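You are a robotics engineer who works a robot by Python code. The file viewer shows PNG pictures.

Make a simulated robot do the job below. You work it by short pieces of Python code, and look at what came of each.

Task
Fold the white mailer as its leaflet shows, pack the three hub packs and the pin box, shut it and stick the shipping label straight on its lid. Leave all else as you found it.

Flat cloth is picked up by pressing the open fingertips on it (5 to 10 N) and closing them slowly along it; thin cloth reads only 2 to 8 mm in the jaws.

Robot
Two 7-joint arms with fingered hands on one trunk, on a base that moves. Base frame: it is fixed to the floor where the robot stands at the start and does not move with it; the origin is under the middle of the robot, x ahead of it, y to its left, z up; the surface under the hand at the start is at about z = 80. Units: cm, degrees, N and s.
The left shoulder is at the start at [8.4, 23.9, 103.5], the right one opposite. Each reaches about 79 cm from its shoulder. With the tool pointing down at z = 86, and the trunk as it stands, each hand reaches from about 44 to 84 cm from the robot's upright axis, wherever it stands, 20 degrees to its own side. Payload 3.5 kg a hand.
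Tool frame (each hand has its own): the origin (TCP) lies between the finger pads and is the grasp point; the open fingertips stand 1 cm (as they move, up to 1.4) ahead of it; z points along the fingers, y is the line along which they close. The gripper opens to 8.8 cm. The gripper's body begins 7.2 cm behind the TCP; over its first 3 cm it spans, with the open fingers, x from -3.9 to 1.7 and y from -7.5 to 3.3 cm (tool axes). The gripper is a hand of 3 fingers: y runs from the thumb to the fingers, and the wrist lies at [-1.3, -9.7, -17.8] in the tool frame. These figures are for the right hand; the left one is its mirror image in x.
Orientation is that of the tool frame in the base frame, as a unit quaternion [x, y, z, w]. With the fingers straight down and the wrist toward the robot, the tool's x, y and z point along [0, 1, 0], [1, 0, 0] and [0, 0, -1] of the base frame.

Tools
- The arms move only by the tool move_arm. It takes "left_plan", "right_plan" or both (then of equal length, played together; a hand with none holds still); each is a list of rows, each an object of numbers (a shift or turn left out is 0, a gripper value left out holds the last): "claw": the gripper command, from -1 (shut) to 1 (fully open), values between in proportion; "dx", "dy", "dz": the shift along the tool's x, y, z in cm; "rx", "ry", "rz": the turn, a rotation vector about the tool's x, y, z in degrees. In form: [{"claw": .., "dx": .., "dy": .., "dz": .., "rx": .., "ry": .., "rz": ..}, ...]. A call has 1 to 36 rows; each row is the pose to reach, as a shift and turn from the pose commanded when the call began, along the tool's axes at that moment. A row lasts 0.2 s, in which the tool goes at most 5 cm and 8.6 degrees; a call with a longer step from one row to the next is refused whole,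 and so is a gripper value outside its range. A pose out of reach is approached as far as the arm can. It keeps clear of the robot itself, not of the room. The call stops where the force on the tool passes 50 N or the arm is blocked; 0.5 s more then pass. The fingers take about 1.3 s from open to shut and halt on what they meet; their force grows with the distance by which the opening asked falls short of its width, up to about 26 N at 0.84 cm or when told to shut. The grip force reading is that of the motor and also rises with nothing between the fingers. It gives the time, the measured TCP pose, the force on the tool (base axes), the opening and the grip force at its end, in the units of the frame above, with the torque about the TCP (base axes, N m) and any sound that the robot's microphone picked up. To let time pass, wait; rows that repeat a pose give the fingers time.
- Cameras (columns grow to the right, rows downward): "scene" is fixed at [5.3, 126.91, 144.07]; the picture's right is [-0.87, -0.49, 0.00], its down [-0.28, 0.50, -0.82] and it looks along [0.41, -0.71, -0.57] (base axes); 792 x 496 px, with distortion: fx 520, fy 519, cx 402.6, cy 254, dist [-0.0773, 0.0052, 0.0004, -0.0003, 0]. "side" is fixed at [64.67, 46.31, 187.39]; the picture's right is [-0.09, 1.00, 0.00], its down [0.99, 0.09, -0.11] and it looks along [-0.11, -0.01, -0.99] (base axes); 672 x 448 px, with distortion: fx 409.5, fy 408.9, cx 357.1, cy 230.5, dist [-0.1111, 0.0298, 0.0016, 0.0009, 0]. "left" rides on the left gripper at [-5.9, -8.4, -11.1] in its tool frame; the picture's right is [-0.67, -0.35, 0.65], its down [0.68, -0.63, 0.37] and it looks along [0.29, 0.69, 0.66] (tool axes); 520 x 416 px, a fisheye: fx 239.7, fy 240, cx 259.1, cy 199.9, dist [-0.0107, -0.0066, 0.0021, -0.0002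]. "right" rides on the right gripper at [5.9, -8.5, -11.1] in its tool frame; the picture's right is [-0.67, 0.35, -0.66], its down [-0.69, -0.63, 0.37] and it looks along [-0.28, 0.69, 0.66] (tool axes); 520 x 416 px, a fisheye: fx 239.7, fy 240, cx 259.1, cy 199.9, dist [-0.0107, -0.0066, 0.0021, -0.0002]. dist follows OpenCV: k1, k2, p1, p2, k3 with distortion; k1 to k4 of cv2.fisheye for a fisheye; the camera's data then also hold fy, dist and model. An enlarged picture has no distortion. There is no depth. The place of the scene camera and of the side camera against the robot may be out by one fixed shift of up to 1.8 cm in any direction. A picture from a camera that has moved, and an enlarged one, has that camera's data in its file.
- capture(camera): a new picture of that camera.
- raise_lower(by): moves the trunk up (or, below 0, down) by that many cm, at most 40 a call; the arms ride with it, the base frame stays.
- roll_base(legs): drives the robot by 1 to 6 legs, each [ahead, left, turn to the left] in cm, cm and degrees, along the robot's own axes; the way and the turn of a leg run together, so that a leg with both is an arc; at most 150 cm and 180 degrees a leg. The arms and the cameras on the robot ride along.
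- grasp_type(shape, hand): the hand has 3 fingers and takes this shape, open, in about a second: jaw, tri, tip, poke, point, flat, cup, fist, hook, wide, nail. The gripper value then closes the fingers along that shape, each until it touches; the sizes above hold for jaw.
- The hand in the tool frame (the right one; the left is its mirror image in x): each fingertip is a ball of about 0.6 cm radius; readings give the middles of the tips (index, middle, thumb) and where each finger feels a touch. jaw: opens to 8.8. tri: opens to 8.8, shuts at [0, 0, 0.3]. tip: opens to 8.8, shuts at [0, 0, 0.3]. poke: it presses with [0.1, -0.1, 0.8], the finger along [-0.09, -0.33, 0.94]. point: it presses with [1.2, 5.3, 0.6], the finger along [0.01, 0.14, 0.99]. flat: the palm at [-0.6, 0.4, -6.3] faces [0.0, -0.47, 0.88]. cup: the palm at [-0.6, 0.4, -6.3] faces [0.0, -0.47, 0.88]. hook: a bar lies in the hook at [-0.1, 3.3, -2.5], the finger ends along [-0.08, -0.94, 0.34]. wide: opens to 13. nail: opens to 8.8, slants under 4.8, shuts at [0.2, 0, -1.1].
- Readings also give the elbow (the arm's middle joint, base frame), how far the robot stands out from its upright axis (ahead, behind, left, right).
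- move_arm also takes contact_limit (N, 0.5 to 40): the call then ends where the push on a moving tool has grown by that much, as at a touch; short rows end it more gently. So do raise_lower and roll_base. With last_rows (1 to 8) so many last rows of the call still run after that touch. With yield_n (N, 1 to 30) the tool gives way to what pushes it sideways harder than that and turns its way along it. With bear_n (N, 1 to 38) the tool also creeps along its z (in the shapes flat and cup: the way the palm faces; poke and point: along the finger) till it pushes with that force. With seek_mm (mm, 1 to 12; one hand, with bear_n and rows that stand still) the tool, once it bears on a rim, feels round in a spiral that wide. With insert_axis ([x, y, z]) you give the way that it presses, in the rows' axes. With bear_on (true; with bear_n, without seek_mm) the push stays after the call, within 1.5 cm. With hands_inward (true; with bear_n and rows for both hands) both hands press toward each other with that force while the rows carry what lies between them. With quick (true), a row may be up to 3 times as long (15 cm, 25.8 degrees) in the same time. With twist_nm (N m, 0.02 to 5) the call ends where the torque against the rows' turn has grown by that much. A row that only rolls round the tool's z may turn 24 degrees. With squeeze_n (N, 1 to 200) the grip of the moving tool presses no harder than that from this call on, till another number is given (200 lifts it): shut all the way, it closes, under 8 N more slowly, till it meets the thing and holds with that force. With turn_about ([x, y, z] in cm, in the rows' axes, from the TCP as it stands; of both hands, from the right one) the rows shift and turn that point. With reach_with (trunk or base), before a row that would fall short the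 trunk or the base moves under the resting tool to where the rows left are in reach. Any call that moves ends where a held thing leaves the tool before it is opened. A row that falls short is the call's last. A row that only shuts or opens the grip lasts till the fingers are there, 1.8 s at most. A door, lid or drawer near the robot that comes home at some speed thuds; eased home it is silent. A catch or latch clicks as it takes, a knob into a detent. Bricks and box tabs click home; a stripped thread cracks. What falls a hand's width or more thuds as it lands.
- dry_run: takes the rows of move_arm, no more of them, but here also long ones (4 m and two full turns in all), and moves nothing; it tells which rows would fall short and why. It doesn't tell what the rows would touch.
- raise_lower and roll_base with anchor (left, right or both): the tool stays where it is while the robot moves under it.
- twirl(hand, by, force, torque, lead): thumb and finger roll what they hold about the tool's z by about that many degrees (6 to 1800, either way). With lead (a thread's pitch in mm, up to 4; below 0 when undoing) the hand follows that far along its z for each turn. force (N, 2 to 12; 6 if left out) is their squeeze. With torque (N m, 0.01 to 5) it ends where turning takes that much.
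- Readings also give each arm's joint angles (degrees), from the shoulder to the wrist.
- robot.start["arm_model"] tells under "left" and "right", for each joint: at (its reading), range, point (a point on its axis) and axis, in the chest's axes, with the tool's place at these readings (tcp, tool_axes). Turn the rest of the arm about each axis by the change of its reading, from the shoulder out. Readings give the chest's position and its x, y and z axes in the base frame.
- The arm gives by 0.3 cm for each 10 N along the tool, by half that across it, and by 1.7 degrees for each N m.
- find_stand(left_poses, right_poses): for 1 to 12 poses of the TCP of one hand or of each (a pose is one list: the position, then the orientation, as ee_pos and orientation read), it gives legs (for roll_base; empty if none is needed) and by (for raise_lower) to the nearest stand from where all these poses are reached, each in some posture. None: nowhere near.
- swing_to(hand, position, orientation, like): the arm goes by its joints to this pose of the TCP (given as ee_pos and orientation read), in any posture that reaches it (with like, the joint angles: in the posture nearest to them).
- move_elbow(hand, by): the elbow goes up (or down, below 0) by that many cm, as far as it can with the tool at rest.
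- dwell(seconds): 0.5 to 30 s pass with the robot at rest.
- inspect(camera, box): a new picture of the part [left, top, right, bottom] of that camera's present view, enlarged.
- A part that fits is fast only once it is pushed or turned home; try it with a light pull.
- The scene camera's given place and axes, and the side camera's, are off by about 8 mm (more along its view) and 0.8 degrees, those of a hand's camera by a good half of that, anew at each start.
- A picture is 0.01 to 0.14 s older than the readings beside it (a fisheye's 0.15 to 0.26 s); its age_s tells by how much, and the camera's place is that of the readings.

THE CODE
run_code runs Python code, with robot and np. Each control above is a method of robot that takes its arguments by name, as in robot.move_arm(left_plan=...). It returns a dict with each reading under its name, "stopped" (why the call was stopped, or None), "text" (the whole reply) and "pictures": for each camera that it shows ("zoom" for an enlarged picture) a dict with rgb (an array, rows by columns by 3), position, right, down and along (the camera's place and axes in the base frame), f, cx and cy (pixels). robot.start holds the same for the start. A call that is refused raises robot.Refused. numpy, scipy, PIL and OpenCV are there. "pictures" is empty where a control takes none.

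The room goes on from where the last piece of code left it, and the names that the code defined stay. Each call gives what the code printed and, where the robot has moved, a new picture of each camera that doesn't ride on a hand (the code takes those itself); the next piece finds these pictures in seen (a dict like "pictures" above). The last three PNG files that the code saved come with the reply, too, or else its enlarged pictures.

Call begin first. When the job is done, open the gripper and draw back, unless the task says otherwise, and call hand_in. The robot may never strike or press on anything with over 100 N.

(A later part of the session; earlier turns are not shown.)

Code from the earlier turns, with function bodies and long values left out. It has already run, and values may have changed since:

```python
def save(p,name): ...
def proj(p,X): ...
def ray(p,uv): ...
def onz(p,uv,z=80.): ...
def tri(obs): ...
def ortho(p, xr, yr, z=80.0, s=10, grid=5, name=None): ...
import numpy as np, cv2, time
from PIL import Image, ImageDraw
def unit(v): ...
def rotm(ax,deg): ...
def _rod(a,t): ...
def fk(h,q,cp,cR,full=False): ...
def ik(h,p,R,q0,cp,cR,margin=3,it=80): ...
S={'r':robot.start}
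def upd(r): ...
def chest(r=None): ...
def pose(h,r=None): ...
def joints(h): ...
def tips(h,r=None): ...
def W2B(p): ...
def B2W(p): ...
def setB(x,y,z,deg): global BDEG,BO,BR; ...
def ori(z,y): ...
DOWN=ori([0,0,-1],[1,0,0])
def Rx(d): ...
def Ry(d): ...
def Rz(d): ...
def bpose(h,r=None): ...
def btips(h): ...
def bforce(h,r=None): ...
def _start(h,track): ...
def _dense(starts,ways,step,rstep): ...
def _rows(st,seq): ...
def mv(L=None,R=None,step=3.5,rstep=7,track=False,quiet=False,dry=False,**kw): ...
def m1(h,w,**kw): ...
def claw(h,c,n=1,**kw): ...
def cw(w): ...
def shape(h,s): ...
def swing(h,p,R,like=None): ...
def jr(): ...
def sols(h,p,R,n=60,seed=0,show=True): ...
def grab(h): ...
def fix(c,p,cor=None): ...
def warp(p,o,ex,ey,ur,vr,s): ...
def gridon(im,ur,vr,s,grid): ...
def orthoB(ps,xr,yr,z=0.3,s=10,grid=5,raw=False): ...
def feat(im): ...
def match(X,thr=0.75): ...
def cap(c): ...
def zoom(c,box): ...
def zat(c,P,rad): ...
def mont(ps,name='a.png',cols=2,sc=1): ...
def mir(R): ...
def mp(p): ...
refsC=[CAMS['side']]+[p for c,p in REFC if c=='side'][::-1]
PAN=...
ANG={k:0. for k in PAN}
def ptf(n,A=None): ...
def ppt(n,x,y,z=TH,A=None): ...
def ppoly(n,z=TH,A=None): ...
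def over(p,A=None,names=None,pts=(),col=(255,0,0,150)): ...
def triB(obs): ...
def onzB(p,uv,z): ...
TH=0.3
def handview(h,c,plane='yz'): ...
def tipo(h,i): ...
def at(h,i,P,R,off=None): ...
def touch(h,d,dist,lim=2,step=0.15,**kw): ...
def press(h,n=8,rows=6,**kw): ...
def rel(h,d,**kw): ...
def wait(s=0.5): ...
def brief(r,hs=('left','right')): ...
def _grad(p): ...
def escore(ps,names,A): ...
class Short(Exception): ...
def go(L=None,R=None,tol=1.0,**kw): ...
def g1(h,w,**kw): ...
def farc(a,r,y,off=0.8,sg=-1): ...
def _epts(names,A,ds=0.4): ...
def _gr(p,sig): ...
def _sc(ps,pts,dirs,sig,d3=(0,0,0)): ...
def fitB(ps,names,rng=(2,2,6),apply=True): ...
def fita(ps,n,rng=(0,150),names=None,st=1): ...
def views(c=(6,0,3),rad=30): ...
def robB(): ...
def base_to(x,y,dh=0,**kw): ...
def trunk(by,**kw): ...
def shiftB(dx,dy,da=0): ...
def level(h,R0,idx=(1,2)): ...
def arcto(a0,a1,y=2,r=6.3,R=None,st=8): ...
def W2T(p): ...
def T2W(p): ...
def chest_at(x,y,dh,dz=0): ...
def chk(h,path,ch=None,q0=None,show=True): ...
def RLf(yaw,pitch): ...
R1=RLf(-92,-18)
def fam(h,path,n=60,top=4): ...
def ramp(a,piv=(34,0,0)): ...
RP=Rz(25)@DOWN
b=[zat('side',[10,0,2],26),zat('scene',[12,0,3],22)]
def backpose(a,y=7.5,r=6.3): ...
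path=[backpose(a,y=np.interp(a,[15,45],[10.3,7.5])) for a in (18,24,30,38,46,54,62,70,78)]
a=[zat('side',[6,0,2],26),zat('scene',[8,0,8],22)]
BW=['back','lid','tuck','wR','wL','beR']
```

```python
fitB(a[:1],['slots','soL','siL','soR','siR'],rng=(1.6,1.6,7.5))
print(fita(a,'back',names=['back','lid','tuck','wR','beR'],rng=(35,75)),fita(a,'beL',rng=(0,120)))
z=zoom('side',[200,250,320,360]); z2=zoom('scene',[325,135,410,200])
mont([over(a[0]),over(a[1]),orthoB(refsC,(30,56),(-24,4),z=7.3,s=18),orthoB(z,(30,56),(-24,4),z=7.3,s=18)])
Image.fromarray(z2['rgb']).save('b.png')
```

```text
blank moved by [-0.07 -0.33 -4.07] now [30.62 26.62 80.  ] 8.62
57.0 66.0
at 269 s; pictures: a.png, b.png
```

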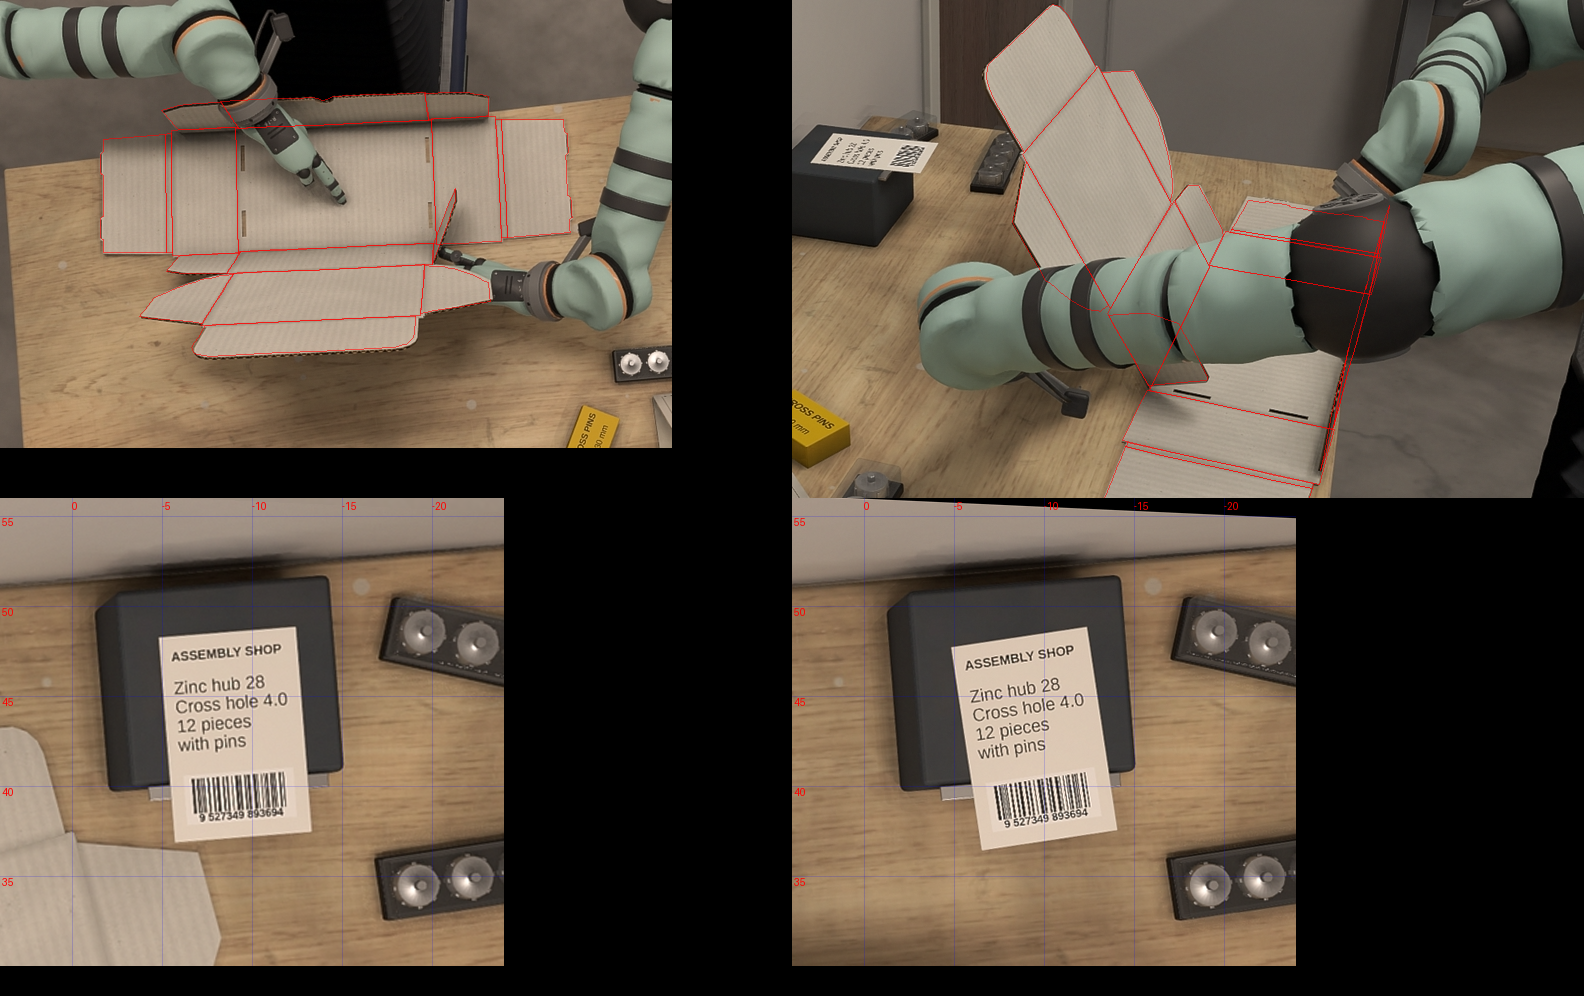

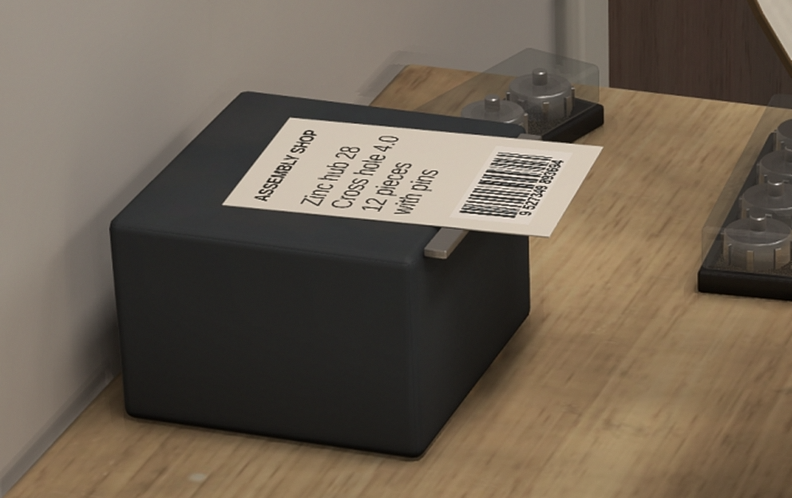

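```python
print(btips('left'),btips('right')[0])
def backpose(a,y=7.5,r=6.0,yaw=None,pit=None):
    yaw=np.interp(a,[50,90,130],[-112,-122,-122]) if yaw is None else yaw; pit=np.interp(a,[50,90,130],[-20,-12,0]) if pit is None else pit; R=RLf(yaw,pit)
    p,_=at('left',0,farc(a,r,y,off=0.75,sg=1),R); t=np.array(S['r']['left_fingertips'])[:2]@R.T+p
    n=np.array([np.sin(np.radians(a)),0,-np.cos(np.radians(a))]); d=(t-[7.65,0,0.15])@n
    return (p+n*max(0,0.75-d.min()),R)
path=[backpose(a) for a in (50,58,66,74,82,90)]
chk('left',path[::2]+[backpose(100),backpose(128)])
go(L=path[:1],step=0.7,rstep=3); print(btips('left'))
go(L=path[1:],step=0.7,rstep=3); wait(); print(bforce('left'),bforce('right'),btips('left'))
a=[zat('side',[6,0,2],26),zat('scene',[8,0,10],24)]
SIDES=['slots','soL','siL','soR','siR']
fitB(a[:1],SIDES,rng=(1.2,1.2,4.5))
BW=['back','lid','tuck','wR','beR']
print(fita(a,'back',names=BW,rng=(75,105)),fita(a,'beL',rng=(0,90)))
mont([over(p) for p in a])
```

```text
[[12.1   8.63  4.72]
 [13.89  7.61  4.29]
 [10.36 12.67  5.23]] [1.98 0.61 0.76]
  e=1.3 mg=4 [ 78.  29. -90.   6. -61. 122.  16.] elbow [-6. 22. 22.] wrist [21. 27. 14.]
  e=0.2 mg=9 [ 80.  32. -91.  11. -65. 122.  16.] elbow [-5. 23. 23.] wrist [22. 26. 15.]
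  e=0.0 mg=29 [ 82.  41. -90.  31. -64. 111.  26.] elbow [-5. 27. 26.] wrist [22. 25. 17.]
  e=0.0 mg=47 [ 83.  49. -89.  49. -64. 100.  37.] elbow [-6. 31. 28.] wrist [20. 23. 19.]
  e=0.0 mg=57 [ 85.  58. -90.  70. -67.  85.  53.] elbow [-8. 34. 31.] wrist [16. 22. 21.]
t=270 [l p=[15.25 14.   -0.36] F=[3.4 6.1 0.5] w=8.03 g=0.0]
  | left_touch: [[-1.5, 5.93, -4.88], -, [-3.62, 5.1, -3.86]] | left hand out of reach, approached as far as the arm can: row 6 (row 6: the arm is stretched; short by 0.4 cm and 2.0 degrees) | right_touch: [[1.18, 5.54, 0.34], -, -]
[[12.05  7.89  4.28]
 [13.43  6.34  4.32]
 [10.62 12.45  5.03]]
t=271 [l p=[14.93 13.68 -0.22] F=[ 3.8  8.1 -0.4] w=0.00 g=0.0]
  | left_touch: [[-1.13, 8.4, -2.46], -, [-3.58, 5.07, -3.81]] | left hand out of reach, approached as far as the arm can: row 2 (row 2: the arm is stretched; short by 0.3 cm and 2.0 degrees) | right_touch: [[1.29, 5.59, 0.33], -, -]
Traceback (most recent call last):
  File "code44", line 11, in <module>
    go(L=path[1:],step=0.7,rstep=3); wait(); print(bforce('left'),bforce('right'),btips('left'))
    ~~^^^^^^^^^^^^^^^^^^^^^^^^^^^^^
Short: left hand fell short: at [14.93 13.68 -0.22], wanted [13.31 13.43  2.09]
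at 271 s; pictures: scene, side
```

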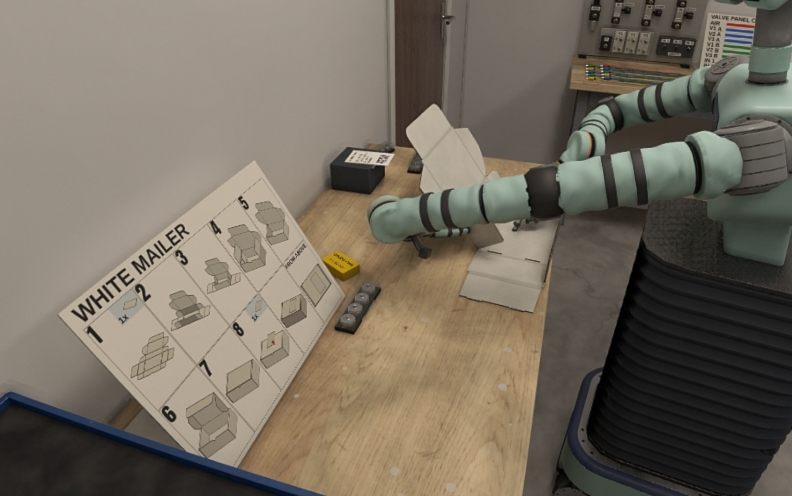

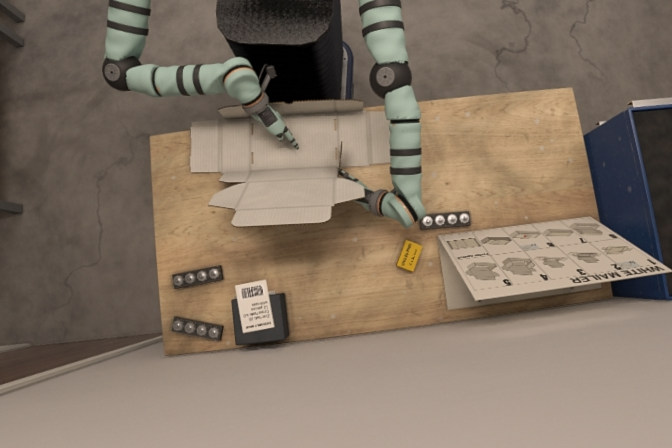

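```python
go(L=[at('left',0,[12.3,10,4.0],RLf(-100,-20)),at('left',0,[13.5,11,2.0],RLf(-92,-20)),at('left',0,[14,15,1.3],RLf(-88,-20)),at('left',0,[14,23,1.3],RLf(-85,-20)),at('left',0,[10,26,8],RLf(-85,-15))],step=1.0,rstep=3)
rel('right',[0,0,1],quiet=True); wait()
a=[zat('side',[8,0,2],28),zat('scene',[12,0,5],24)]
SIDES=['slots','soL','siL','soR','siR']
fitB(a[:1],SIDES,rng=(1.2,1.2,4.5))
BW=['back','lid','tuck','wR','beR']
print(fita(a,'back',names=BW,rng=(5,50)),fita(a,'beL',rng=(0,90)),fita(a,'wL',rng=(-10,60)),fita(a,'lid',names=['lid','tuck','wR'],rng=(-15,15)))
mont([over(p) for p in a]); print(robB(),W2T([*S['r']['robot x, y, heading'][:2],80]))
```

```text
t=279 [l p=[10.18 33.31  4.25] F=[-0.2 -0.4  1.4] w=0.00 g=0.1]
  | right_touch: [[1.31, 5.6, 0.42], -, -]
blank moved by [-0.13  0.1   1.18] now [30.48 26.7  80.  ] 9.8
28.0 52.0 1.0 0.0
[-44.93  -2.19  -6.5 ] [-38.3    0.13   0.  ]
at 280 s; pictures: scene, side, a.png
```

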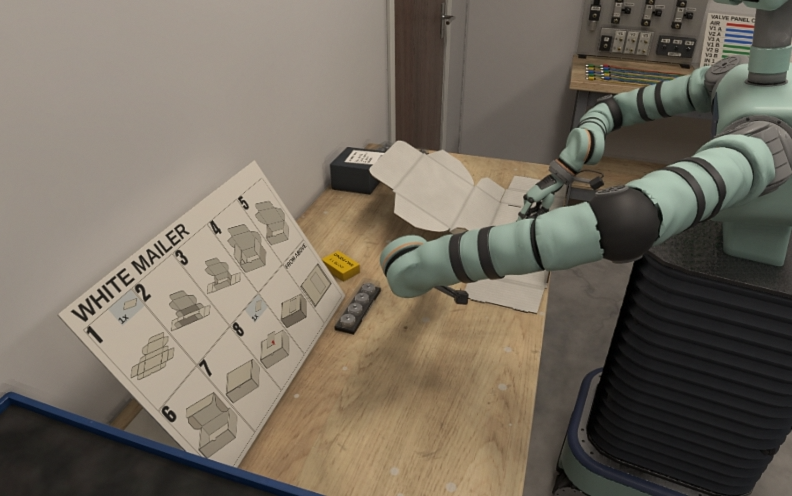

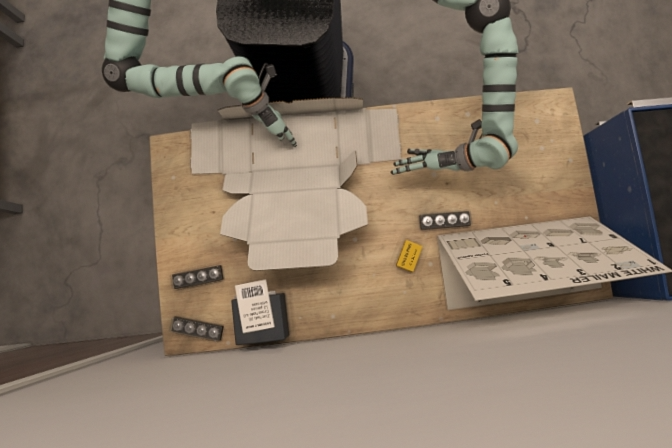

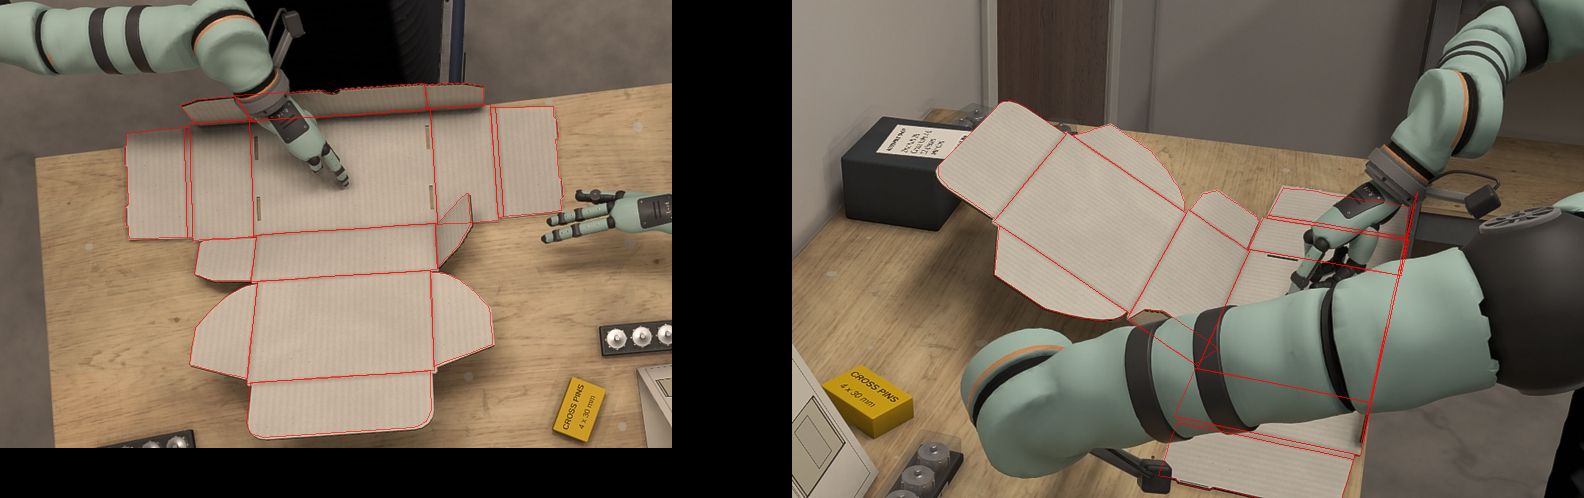

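```python
def hold(h,P,R,n=14,i=0,above=3):
    g1(h,at(h,i,np.array(P,float)+[0,0,above],R),quiet=True); g1(h,at(h,i,np.array(P,float)+[0,0,1.3],R),quiet=True)
    return push_down(h,n)
def push_down(h,n):
    p,R=bpose(h); cmd=p.copy()
    for k in range(12):
        f=bforce(h,wait(0.5))[2]
        if abs(f-n)<max(1.5,0.15*n): break
        cmd[2]-=np.clip((n-f)/35,-0.3,0.3); m1(h,(cmd.copy(),R),track=k>0,quiet=True)
    brief(S['r'],[h]); print('   tips',btips(h).round(2).tolist())
RP=Rz(25)@DOWN
hold('right',[3.5,0,0],RP,14)
R1=RLf(-90,-16)
go(L=[at('left',0,[7,22,12],R1),at('left',0,[7,12.8,9],R1)])
r=mv(L=[at('left',0,P,R1) for P in([7,12.8,7],[7.6,14.3,5.2],[8.7,15.8,3.4],[9.6,16.8,1.9])],step=0.5,contact_limit=4); print(btips('left'))
b=[zat('side',[8,12,2],14),cap('left')]
go(L=[at('left',0,[9,19,8],R1),at('left',0,[12,24,9],R1)],step=2); wait()
a=[zat('side',[8,0,2],28),zat('scene',[12,0,5],24)]
fitB(a[:1],SIDES,rng=(1.2,1.2,4.5))
print(fita(a,'back',names=BW,rng=(5,50)),fita(a[:1]+[cap('right')],'beL',rng=(0,70)))
mont(b+[over(a[0]),over(cap('left'))])
```

```text
t=287 [r p=[-0.81 -2.89  0.54] F=[-2.5 -0.6 13.1] w=8.06 g=0.0]
  | right_touch: [[1.3, 5.76, 0.44], -, -]
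   tips [[3.44, 0.42, 0.7], [-1.09, -3.99, 5.34], [0.85, -0.5, 2.83]]
t=289 [l p=[ 8.06 20.12  4.76] F=[-0.1  0.9 -0.3] w=0.00 g=0.0]
  | right_touch: [[1.33, 5.71, 0.38], -, -]
t=293 [l p=[10.57 24.05 -2.31] F=[-1.2 -0.8  2.2] w=0.00 g=0.0]
  | left_touch: [-, [0.96, 8.97, -1.34], -] | right_touch: [[1.32, 5.6, 0.34], -, -]
[[ 9.46 16.84  1.91]
 [11.38 15.96  1.87]
 [ 7.24 20.52  2.87]]
t=295 [l p=[13.28 30.94  4.77] F=[-0.1 -0.2 -0.2] w=0.00 g=0.1]
  | right_touch: [[1.31, 5.55, 0.38], -, -]
blank moved by [-0.01 -0.01 -0.03] now [30.46 26.69 80.  ] 9.78
22.0 11.0
at 296 s; pictures: scene, side, a.png
```

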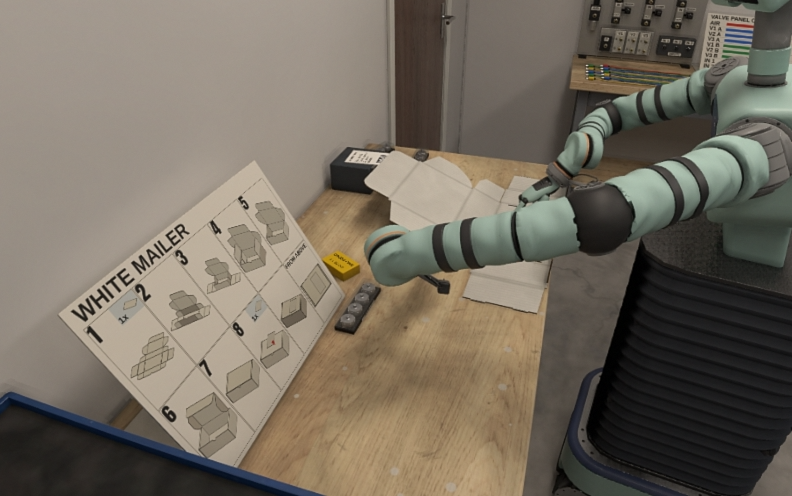

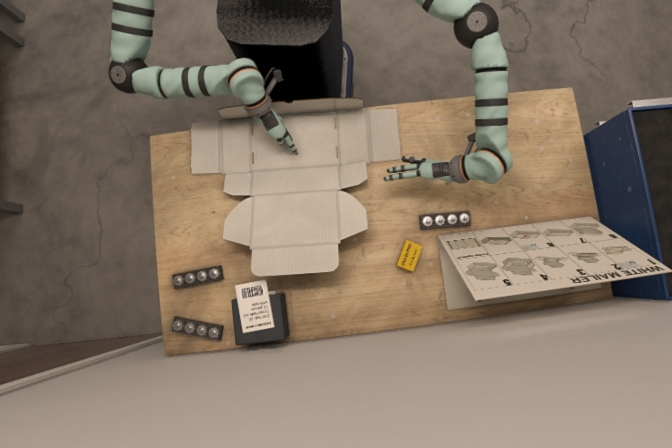

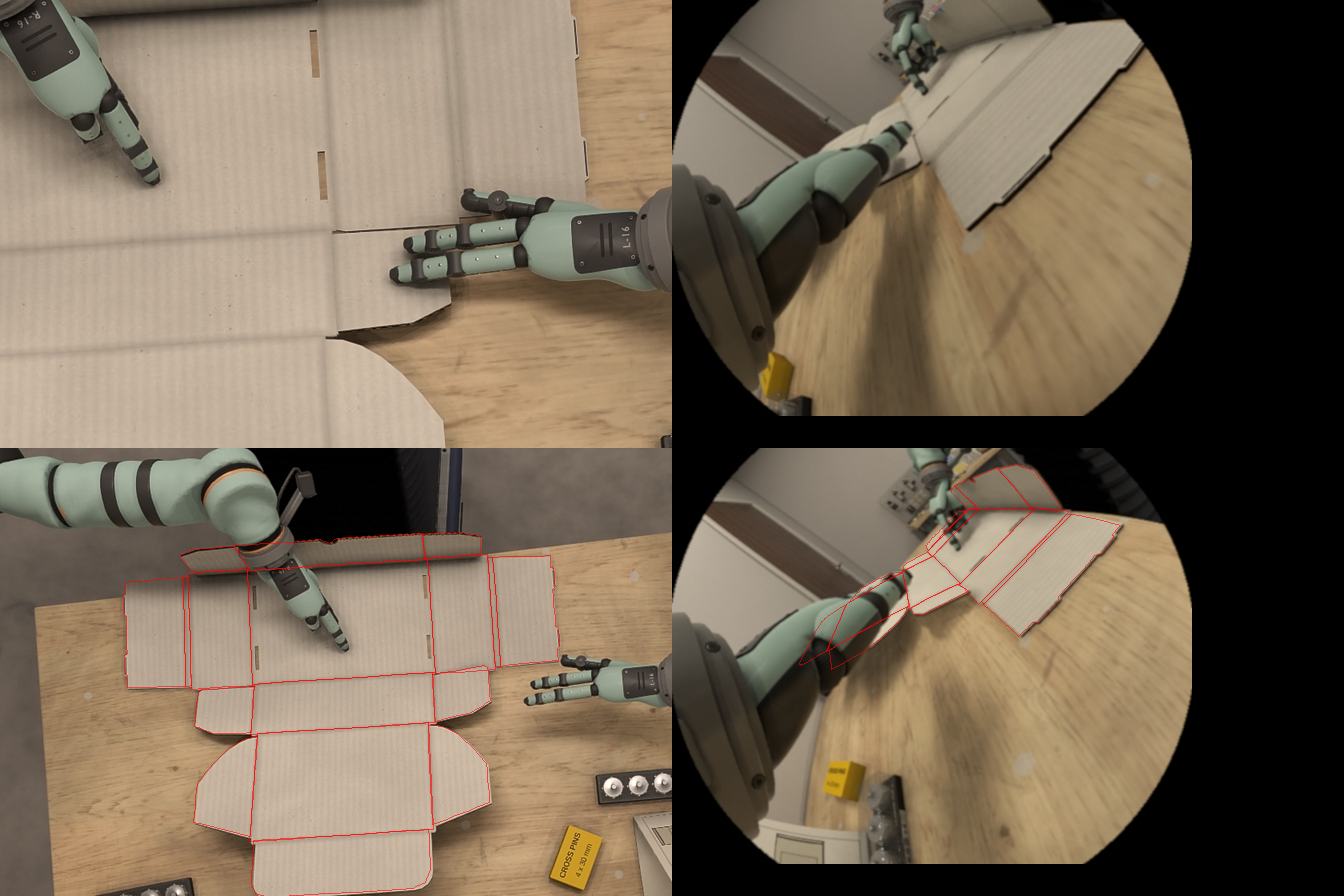

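```python
lib=r'''
def _chain(pts,r,ds=0.7):
    out=[]; pts=[np.array(p,float) for p in pts]; r=np.ones(len(pts))*r
    for k,(a,b) in enumerate(zip(pts[:-1],pts[1:])):
        n=max(1,int(np.ceil(np.linalg.norm(b-a)/ds)))
        for j in range(n): out.append([*(a+(b-a)*j/n),r[k]+(r[k+1]-r[k])*j/n])
    out.append([*pts[-1],r[-1]]); return out
def hmodel(h,shp,w=None,tp=None):
    """spheres (x,y,z,r) in the tool frame and their part names; built for the left hand, mirrored for the right"""
    P={}; sx=1 if h=='left' else -1
    body=[]
    for dx in(-.65,.65): body+=_chain([(0.2+dx*.8,1.8,-7.1),(0.4+dx,-0.6,-8.4),(0.8+dx*.8,-3.4,-9.9)],[1.0,1.45,1.8],1.2)
    P['palm']=body
    ax=np.array([0,.6,.8]); e1=np.array([1.,0,0]); e2=np.cross(ax,e1); c=np.array([1.27,-5.5,-12.1])
    P['ring']=[[*(c+2.4*(np.cos(t)*e1+np.sin(t)*e2)),1.3] for t in np.arange(0,6.28,0.52)]
    P['wrist']=[[1.27,-7.6,-15.0,3.4],[1.27,-9.7,-17.8,4.4]]
    P['cam']=_chain([(-1.5,-7.3,-12.2),(-5,-9,-12)],0.7,1.2)+[[-6.1,-9.1,-11.8,1.8]]
    mi,mm=(-0.55,2.6,-6.8),(0.9,2.8,-6.8); cm=(-0.4,-1.8,-7.6)
    curl=[mm,(0.85,2.2,-2.7),(0.85,-0.3,-3.2),(0.82,-0.55,-4.6)]
    if shp=='flat':
        I=[mi,(-0.8,5.8,-4.6),(-0.95,7.3,-3.0),(-1.0,8.1,-2.0)]; M=[mm,(0.9,6.1,-4.4),(0.9,7.9,-2.8),(0.92,8.87,-1.6)]; T=[cm,(-2.4,0.6,-5.7),(-3.2,2.9,-4.6),(-3.3,4.3,-4.0)]
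    elif shp=='point':
        I=[mi,(-0.85,4.4,-3.5),(-1.05,5.05,-1.4),(-1.15,5.4,0)]; M=curl; T=[cm,(-1.4,-1.5,-4.2),(-1.6,0.9,-2.2),(-1.6,3.0,-2.15)]
    elif shp=='poke':
        I=[mi,(-0.4,1.2,-3.3),(-0.3,0.35,-1.2),(-0.25,0.1,0.2)]; M=[mm,(0.85,2.7,-2.7),(0.85,0.15,-2.7),(0.84,-0.33,-3.9)]; T=[cm,(-0.5,-3.7,-4.4),(-0.6,-1.8,-2.3),(-0.7,-0.1,-3.2)]
    else:
        w=8.8 if w is None else w; f=lambda a,b,c_:np.array([np.interp(w,[0,8.8,13],[a[i],b[i],c_[i]]) for i in range(3)])
        I=[mi,f((-.5,1.4,-3),(-.5,4.1,-3.2),(-.5,5.2,-4.0)),f((-.5,1.1,-1),(-.5,4.6,-1.1),(-.5,6.5,-2.3)),f((-.5,.5,.25),(-.5,4.9,.2),(-.5,7.1,-1.2))]
        M=[mm,f((.9,2.7,-2.8),(.9,5.4,-3.6),(.9,6.0,-4.5)),f((.9,1.5,-.8),(.9,5.5,-1.1),(.9,6.9,-2.5)),f((.9,.5,.3),(.9,5.0,.3),(.9,7.1,-1.2))]
        T=[cm,f((0,-2.4,-4.1),(0,-3.6,-4.3),(0,-4.4,-5)),f((0,-1.2,-1.6),(0,-4.5,-1.7),(0,-6.1,-2.8)),f((0,-.55,.25),(0,-5,.05),(0,-7.1,-1.2))]
    if tp is not None:
        for F,t in zip((I,M,T),tp):
            d=np.array(t)*[sx,1,1]-F[-1]
            for k,g in((1,.4),(2,.8),(3,1)): F[k]=np.array(F[k])+g*d
    P['index']=_chain(I,[.7,.65,.62,.54]); P['middle']=_chain(M,[.7,.65,.62,.54]); P['thumb']=_chain(T,[1.15,.95,.68,.54])
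    names=[n for n in P for _ in P[n]]; A=np.array([s for n in P for s in P[n]]); A[:,0]*=sx
    return A,np.array(names)
def hnow(h):
    r=S['r']; return hmodel(h,r[h+'_shape'],r[h+'_width'],r[h+'_fingertips'])
def _pdist(Q,poly):
    """distance of flat points Q (n,3) from a plate with outline poly; sign = side (+ inside face)"""
    poly=np.array(poly,float); a=poly; b=np.roll(poly,-1,0); q=Q[:,None,:2]; ab=b-a
    t=np.clip(((q-a)*ab).sum(2)/(ab*ab).sum(1),0,1); de=np.linalg.norm(q-a-t[...,None]*ab,axis=2).min(1)
    y=q[...,1]; cr=((a[:,1]>y)!=(b[:,1]>y))&(q[...,0]<(ab[:,0])*(y-a[:,1])/np.where(ab[:,1]==0,1e-9,ab[:,1])+a[:,0]); ins=cr.sum(1)%2==1
    dz=Q[:,2]-TH/2; return np.hypot(np.where(ins,0,de),np.maximum(np.abs(dz)-TH/2,0)),ins,dz
def clear(HM,p,R,A=None,names=None,thr=0.5,show=True):
    H,nm=HM; X=H[:,:3]@R.T+p; out={}
    for n in (PAN if names is None else names):
        Rp,t=ptf(n,A); d,ins,dz=_pdist((X-t)@Rp,PAN[n][3]); d=d-H[:,3]; k=d.argmin(); out[n]=(d[k],nm[k])
    d=X[:,2]-H[:,3]; k=d.argmin(); out['table']=(d[k],nm[k])
    if show: print('   ',', '.join('%s:%s %.1f'%(n,v[1],v[0]) for n,v in out.items() if v[0]<thr))
    return out
def hover(I,p,HM,pose_):
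    H,nm=HM; X=B2W(H[:,:3]@pose_[1].T+pose_[0]); uv=proj(p,X); rr=H[:,3]*p['f']/np.maximum((X-p['position'])@p['along'],1); D=ImageDraw.Draw(I,'RGBA')
    for u,r in zip(uv,rr): D.ellipse([u[0]-r,u[1]-r,u[0]+r,u[1]+r],outline=(255,255,0,110))
    return I
def hhdist(HA,pa,HB,pb):
    X=HA[0][:,:3]@pa[1].T+pa[0]; Y=HB[0][:,:3]@pb[1].T+pb[0]; d=np.linalg.norm(X[:,None]-Y[None],axis=2)-HA[0][:,3][:,None]-HB[0][:,3][None]
    i,j=np.unravel_index(d.argmin(),d.shape); return round(float(d[i,j]),1),HA[1][i],HB[1][j]
'''
open('lib12.py','w').write(lib); exec(lib)
print(S['r']['left_fingertips'])
ims=[]
for h,c in(('left','side'),('right','side'),('right','scene'),('right','left')):
    p,R=bpose(h); z=zat(c,p+R@[0,-2,-7],13); ims.append(hover(Image.fromarray(z['rgb']),z,hnow(h),(p,R)))
mont(ims[:3])
```

```text
[[-1.08, 8.1, -2.05], [0.91, 8.88, -1.65], [-3.33, 4.84, -3.98]]
at 296 s; pictures: a.png
```

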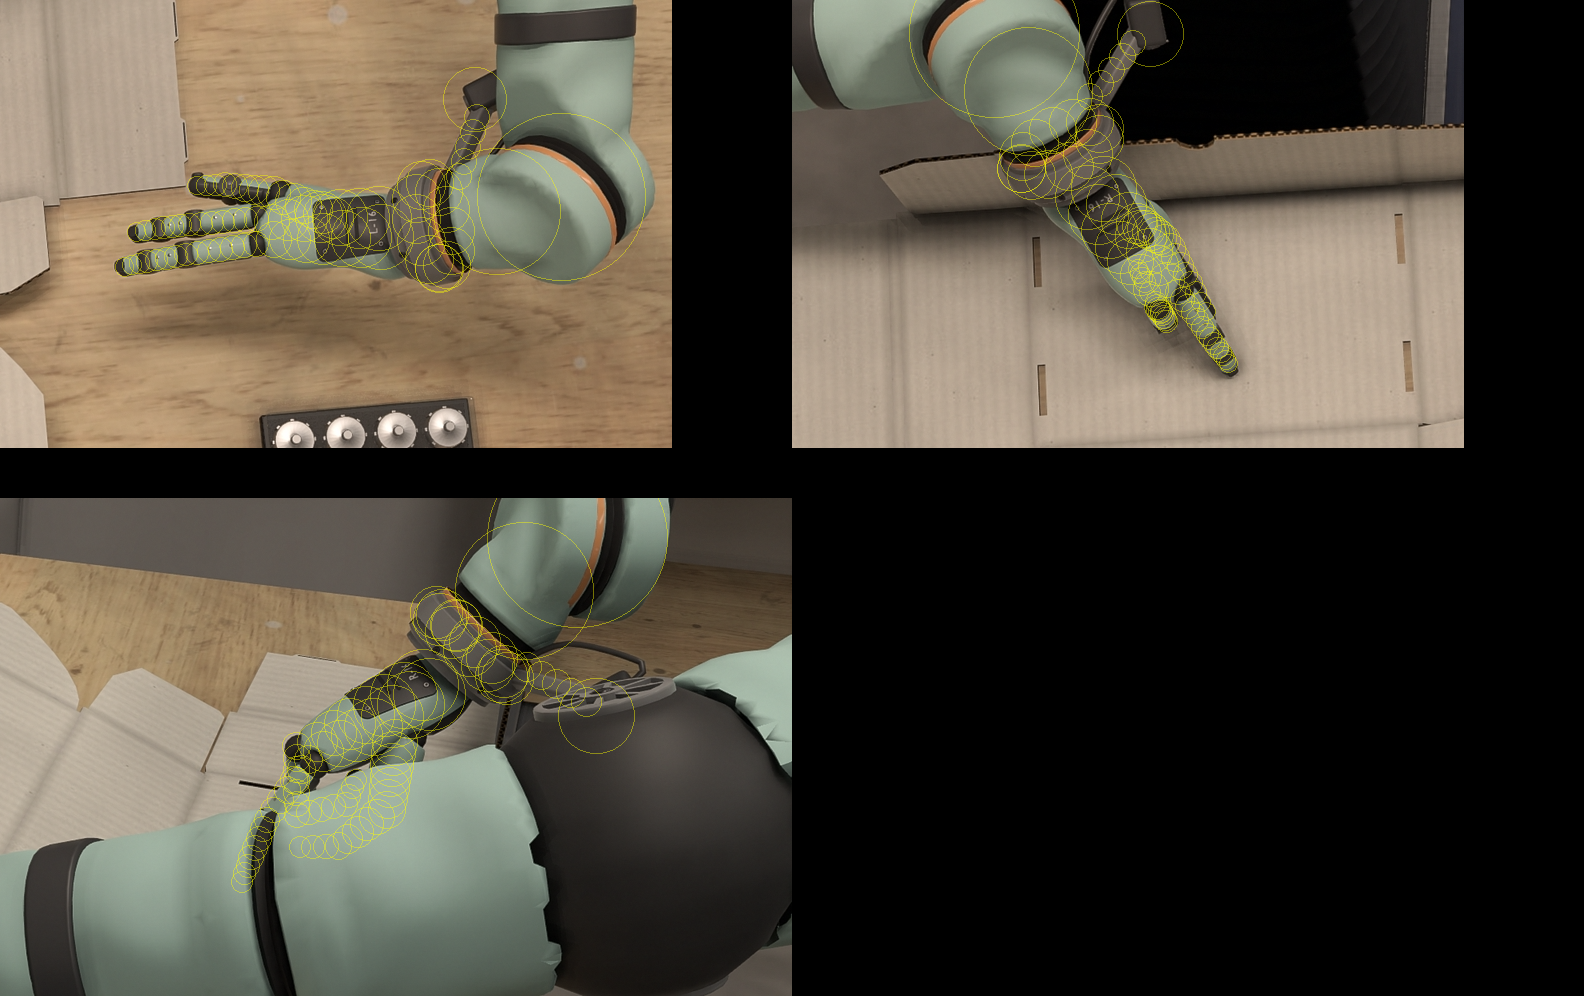

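```python
HL=hnow('left'); HR=hnow('right')
def lidpush(a,lid=0,r=15,y=5,yaw=-92,pit=-28,roll=0,HM=None):
    HM=HM or HL; A={**ANG,'back':a,'lid':lid}; R=Ry(-roll)@RLf(yaw,pit); Rp,t=ptf('lid',A)
    p,_=at('left',1,ppt('lid',7.65+r,y,-0.6,A),R); Q=(HM[0][:,:3]@R.T+p-t)@Rp
    m=(np.abs(Q[:,1])<10.9)&(Q[:,0]>15); pen=(Q[m,2]+HM[0][m,3]).max()
    return (p-Rp[:,2]*pen,R),A
def plan_a(a):
    return lidpush(a,lid=np.interp(a,[22,50,126],[0,12,16]),r=np.interp(a,[22,60,126],[16,14,13]),y=np.interp(a,[22,50,80],[8.5,5,3.5]),yaw=np.interp(a,[22,60,90],[-84,-90,-97]),pit=np.interp(a,[22,60,126],[-27,-27,-22]),roll=np.interp(a,[22,45,70,126],[0,20,42,60]))
path=[]
for a in(24,32,45,60,75,90,105,126):
    w,A=plan_a(a); path.append(w); print(a,w[0].round(1)); clear(HL,*w,A,names=['wL','beL','lid','back','soL','siL','feL','front']); clear(HR,*bpose('right'),A,thr=1.0,names=['lid','back','tuck','wR','beR'])
print(robB())
for st in((-45,-2,-6.5),(-40,1,-12)):
    ch=chest_at(*st); print(st); chk('left',path,ch); chk('right',[bpose('right')],ch)
```

```text
24 [21.6 15.3 -0.9]
    wL:palm -1.0, lid:index -0.0
    table:index 0.2
32 [21.4 14.3  1. ]
    wL:palm -1.0, lid:index 0.0
    table:index 0.2
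45 [20.7 12.7  3.8]
    wL:palm -0.4, lid:thumb 0.0
    table:index 0.2
60 [19.1 11.7  6.7]
    wL:palm -0.0, lid:thumb -0.0
    table:index 0.2
75 [16.9 11.1  9.3]
    wL:thumb 0.2, lid:thumb 0.0
    table:index 0.2
90 [14.  10.9 11. ]
    wL:thumb 0.3, lid:thumb 0.0
    table:index 0.2
105 [10.6 11.  11.6]
    wL:thumb 0.3, lid:thumb -0.0
    table:index 0.2
126 [ 5.9 11.2 10.7]
    wL:thumb 0.3, lid:thumb -0.0
    lid:wrist -2.9, back:middle 0.4, tuck:wrist -3.0, wR:wrist -0.6, table:index 0.2
[-44.92  -2.19  -6.48]
(-45, -2, -6.5)
  e=0.5 mg=6 [ 73.  34. -80.   8. -42.  98.  38.] elbow [-6. 25. 21.] wrist [20. 32. 11.]
  e=0.9 mg=3 [ 75.  33. -79.   5. -43. 101.  31.] elbow [-5. 24. 21.] wrist [21. 31. 12.]
  e=3.1 mg=3 [ 76.  33. -70.   5. -52. 104.  21.] elbow [-5. 24. 22.] wrist [22. 31. 14.]
  e=6.1 mg=3 [ 76.  32. -37.   5. -85. 110.   8.] elbow [-5. 24. 24.] wrist [22. 30. 15.]
  e=9.0 mg=3 [  77.   32.   -7.    5. -119.  118.   -5.] elbow [-4. 25. 25.] wrist [22. 30. 17.]
  e=11.7 mg=3 [  79.   32.   -2.    5. -131.  127.  -13.] elbow [-4. 25. 26.] wrist [23. 31. 18.]
  e=14.7 mg=3 [  77.   33.   -2.    5. -133.  134.  -23.] elbow [-4. 26. 25.] wrist [22. 32. 17.]
  e=18.6 mg=3 [  71.   33.   -2.    5. -133.  143.  -43.] elbow [-5. 27. 22.] wrist [20. 34. 11.]
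  e=0.0 mg=32 [ 66.  30. -69. 112.  55. -90.  89.] elbow [-14. -37.  17.] wrist [-9. -8. 18.]
(-40, 1, -12)
  e=0.0 mg=62 [ 60.  64. -73.  64. -30.  61.  56.] elbow [-3. 40. 24.] wrist [21. 32. 11.]
  e=0.0 mg=70 [ 60.  67. -70.  72. -29.  55.  54.] elbow [-4. 41. 25.] wrist [20. 31. 12.]
  e=0.0 mg=60 [ 58.  72. -66.  84. -28.  44.  50.] elbow [-5. 43. 26.] wrist [17. 29. 15.]
  e=0.0 mg=48 [ 53.  77. -61.  96. -27.  34.  44.] elbow [-7. 45. 27.] wrist [14. 28. 17.]
  e=0.0 mg=37 [ 51.  82. -58. 107. -28.  24.  41.] elbow [-9. 46. 29.] wrist [10. 27. 19.]
  e=0.0 mg=27 [ 52.  88. -60. 117. -30.  18.  43.] elbow [-10.  48.  31.] wrist [ 7. 27. 21.]
  e=0.0 mg=17 [ 45.  92. -55. 127. -28.   8.  41.] elbow [-12.  49.  32.] wrist [ 3. 27. 22.]
  e=0.0 mg=6 [ 26.  93. -43. 138. -28.  -5.  36.] elbow [-15.  50.  31.] wrist [-4. 27. 20.]
  e=0.0 mg=24 [ 64.  30. -72. 120.  54. -93.  91.] elbow [-14. -37.  16.] wrist [-9. -8. 18.]
at 296 s; pictures: none, as the robot has not moved
```

```python
rng=np.random.default_rng(1); A1={**ANG,'back':128,'lid':17,'beL':0}; A2={**A1,'back':112,'lid':15}
res=[]
for k in range(4000):
    P=np.array([rng.uniform(-3,3),rng.uniform(-10.3,0),0.8]); yaw,pit,rol=rng.uniform(20,110),rng.uniform(-20,15),rng.uniform(-35,35)
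    R=Rz(yaw)@Ry(pit)@Rx(rol)@DOWN; p,_=at('right',0,P,R); H,nm=HR; m=nm!='index'
    if ((H[m,:3]@R.T+p)[:,2]-H[m,3]).min()<0.9: continue
    c=min(v[0] for n,v in clear(HR,p,R,A1,names=['lid','back','tuck','wR','beR','front','feR'],show=False).items() if n!='table')
    if c>0.3: res.append((min(P[0]+6.5,(P[1]+11.85)*2),c,P.round(1),round(yaw),round(pit),round(rol)))
res.sort(key=lambda t:-t[0]); print(len(res))
for r_ in res[:12]: print(r_)
```

```text
33
(np.float64(6.613119054950994), np.float64(0.5396657572573706), array([ 0.1, -8.3,  0.8]), 27, -3, 31)
(np.float64(6.594044345839226), np.float64(0.8744921171699787), array([ 1.4, -8.6,  0.8]), 31, -8, 32)
(np.float64(6.14786684938567), np.float64(0.7734133735032744), array([-0.4, -7.8,  0.8]), 41, -11, 20)
(np.float64(5.7966917329115475), np.float64(1.1195254684124878), array([ 0.9, -9. ,  0.8]), 33, -10, 28)
(np.float64(5.725010802157193), np.float64(0.4025762780408122), array([ 1.3, -9. ,  0.8]), 38, -10, 17)
(np.float64(5.687458585160751), np.float64(0.578458146999073), array([ 1.3, -9. ,  0.8]), 21, -3, 31)
(np.float64(5.3423906728335115), np.float64(0.7428050496796723), array([-1.2, -7.1,  0.8]), 50, -9, 28)
(np.float64(5.202814391794222), np.float64(0.4059154928817872), array([-1.3, -9.2,  0.8]), 86, -8, -32)
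(np.float64(5.065784627449819), np.float64(0.628331052271325), array([-0.9, -9.3,  0.8]), 55, -11, 14)
(np.float64(4.857261106472258), np.float64(0.34775905438515253), array([-1.6, -6.8,  0.8]), 61, -12, 21)
(np.float64(4.807794883080739), np.float64(1.1969601095318978), array([-0.9, -9.4,  0.8]), 48, -14, 16)
(np.float64(4.73834165299705), np.float64(0.9070125331634331), array([-0.8, -9.5,  0.8]), 57, -14, 15)
at 296 s; pictures: none, as the robot has not moved
```

```python
rel('right',[-2,0,5],quiet=True); rel('left',[-3,3,3],quiet=True)
base_to(-40.5,0.5,-11)
hold('right',[3.3,1,0],RP,16,above=4)
w0,_=plan_a(23); w00=(w0[0]+[0,12,-0.8],w0[1])
clear(HL,*w00,ANG)
go(L=[(w00[0]+[0,0,7],w00[1]),w00]); 
r=go(L=[(w0[0]+[0,3,-0.6],w0[1])],step=1,contact_limit=4)
go(L=[plan_a(a)[0] for a in(26,32,38,45,52,60)],step=0.9,rstep=3); wait(); print(bforce('left'))
a=[zat('side',[8,0,2],28),zat('scene',[10,0,10],24)]
fitB(a[:1],SIDES,rng=(1.2,1.2,4.5))
print(fita(a,'back',names=['back','beR','beL'],rng=(45,80)),fita(a,'lid',names=['lid','tuck','wR'],rng=(-5,30)))
mont([over(p) for p in a])
```

```text
robot at [-40.26   0.18 -11.08]
t=309 [r p=[-1.02 -2.38  0.44] F=[-2.5 -3.3 14.9] w=0.00 g=0.0]
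  | right_touch: [[1.29, 5.77, 0.31], -, -]
   tips [[3.22, 1.04, 0.6], [-1.34, -3.48, 5.24], [0.64, -0.01, 2.74]]
    
t=310 [l p=[21.58 27.33 -2.02] F=[ 0.6 -0.7  0.2] w=0.00 g=0.0]
  | right_touch: [[1.32, 5.71, 0.41], -, -]
t=315 [l p=[21.78 18.48 -1.65] F=[ 0.5 -0.2  0.1] w=0.00 g=0.0]
  | right_touch: [[1.3, 5.64, 0.42], -, -]
t=319 [l p=[19.22 11.6   6.56] F=[2.4 1.1 0.2] w=0.00 g=0.1]
  | left_touch: [-, -, [-3.86, 5.11, -4.2]] | right_touch: [[1.37, 5.62, 0.38], -, -]
[ 0.94  0.75 -0.5 ]
blank moved by [-0.04  0.02 -0.08] now [30.42 26.7  80.  ] 9.7
63.0 3.0
at 319 s; pictures: scene, side, a.png
```

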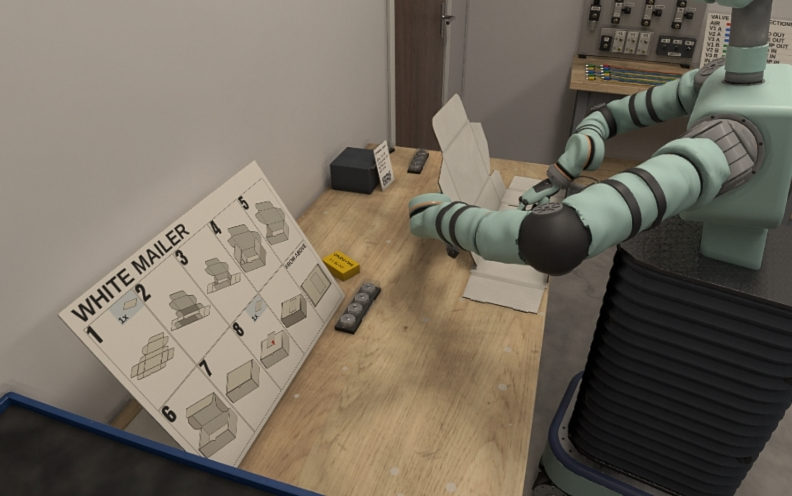

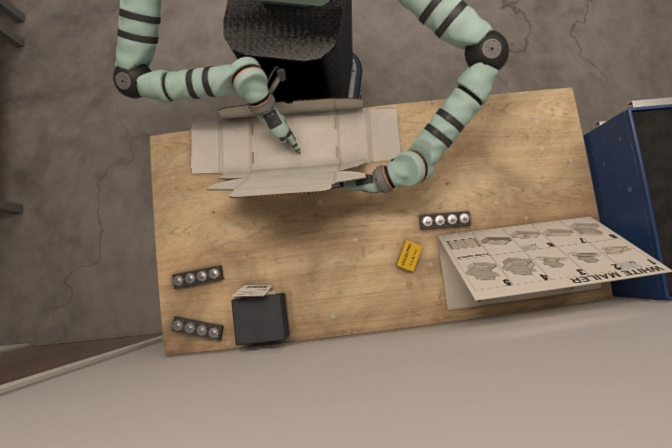

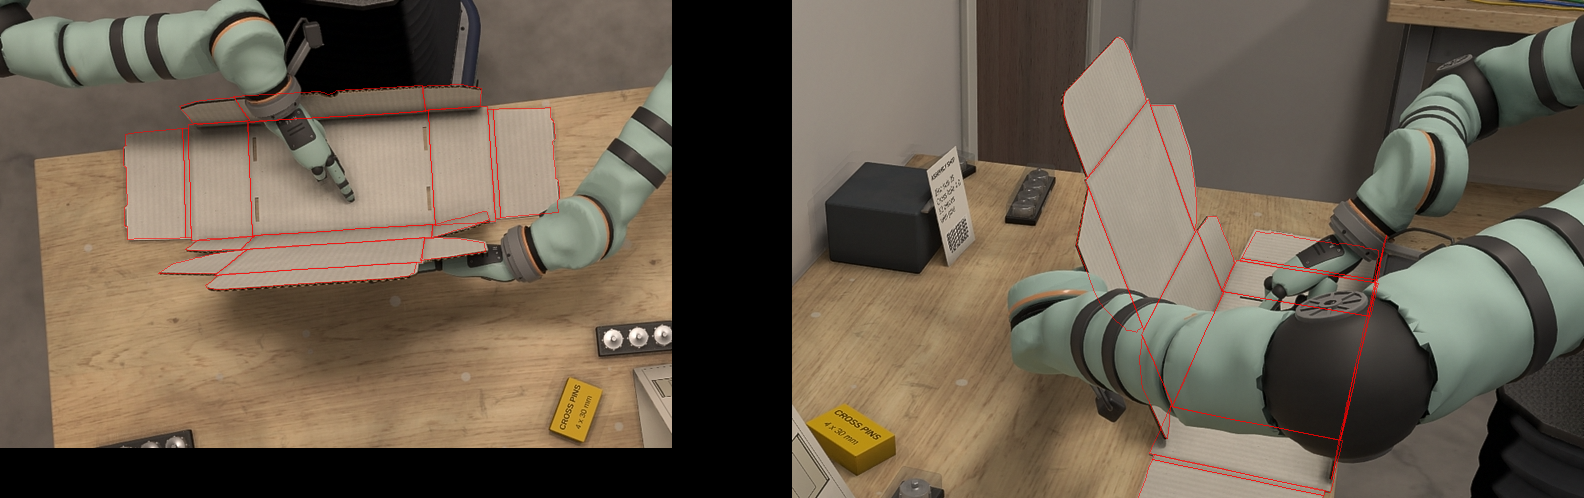

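```python
def plan_a(a):
    return lidpush(a,lid=np.interp(a,[60,126],[4,8]),r=np.interp(a,[22,60,126],[16,14,13]),y=np.interp(a,[22,50,80],[8.5,5,3.5]),yaw=np.interp(a,[22,60,90],[-84,-90,-97]),pit=np.interp(a,[22,60,126],[-27,-27,-22]),roll=np.interp(a,[22,45,70,126],[0,20,42,50]))
go(L=[plan_a(a)[0] for a in(68,76,84,92,100)],step=0.9,rstep=3); wait(); print(bforce('left'))
a=[zat('side',[8,0,2],28),zat('scene',[6,0,12],24)]
fitB(a[:1],SIDES,rng=(1.2,1.2,4.5))
print(fita(a,'back',names=['back','beR','beL'],rng=(85,115)),fita(a,'lid',names=['lid','tuck','wR'],rng=(-5,30)))
z=zoom('scene',[335,130,415,200])
mont([over(p) for p in a]+[z,zoom('side',[215,265,305,350])],sc=0.85)
```

```text
t=322 [l p=[12.16 11.03 10.67] F=[ 2.5 -0.4 -0.4] w=0.00 g=0.1]
  | left_touch: [-, -, [-3.9, 5.32, -4.02]] | right_touch: [[1.27, 5.53, 0.41], -, -]
[ 3.42 -0.18 -0.6 ]
blank moved by [0.06 0.02 0.1 ] now [30.48 26.72 80.  ] 9.8
101.0 7.0
at 323 s; pictures: scene, side, a.png
```

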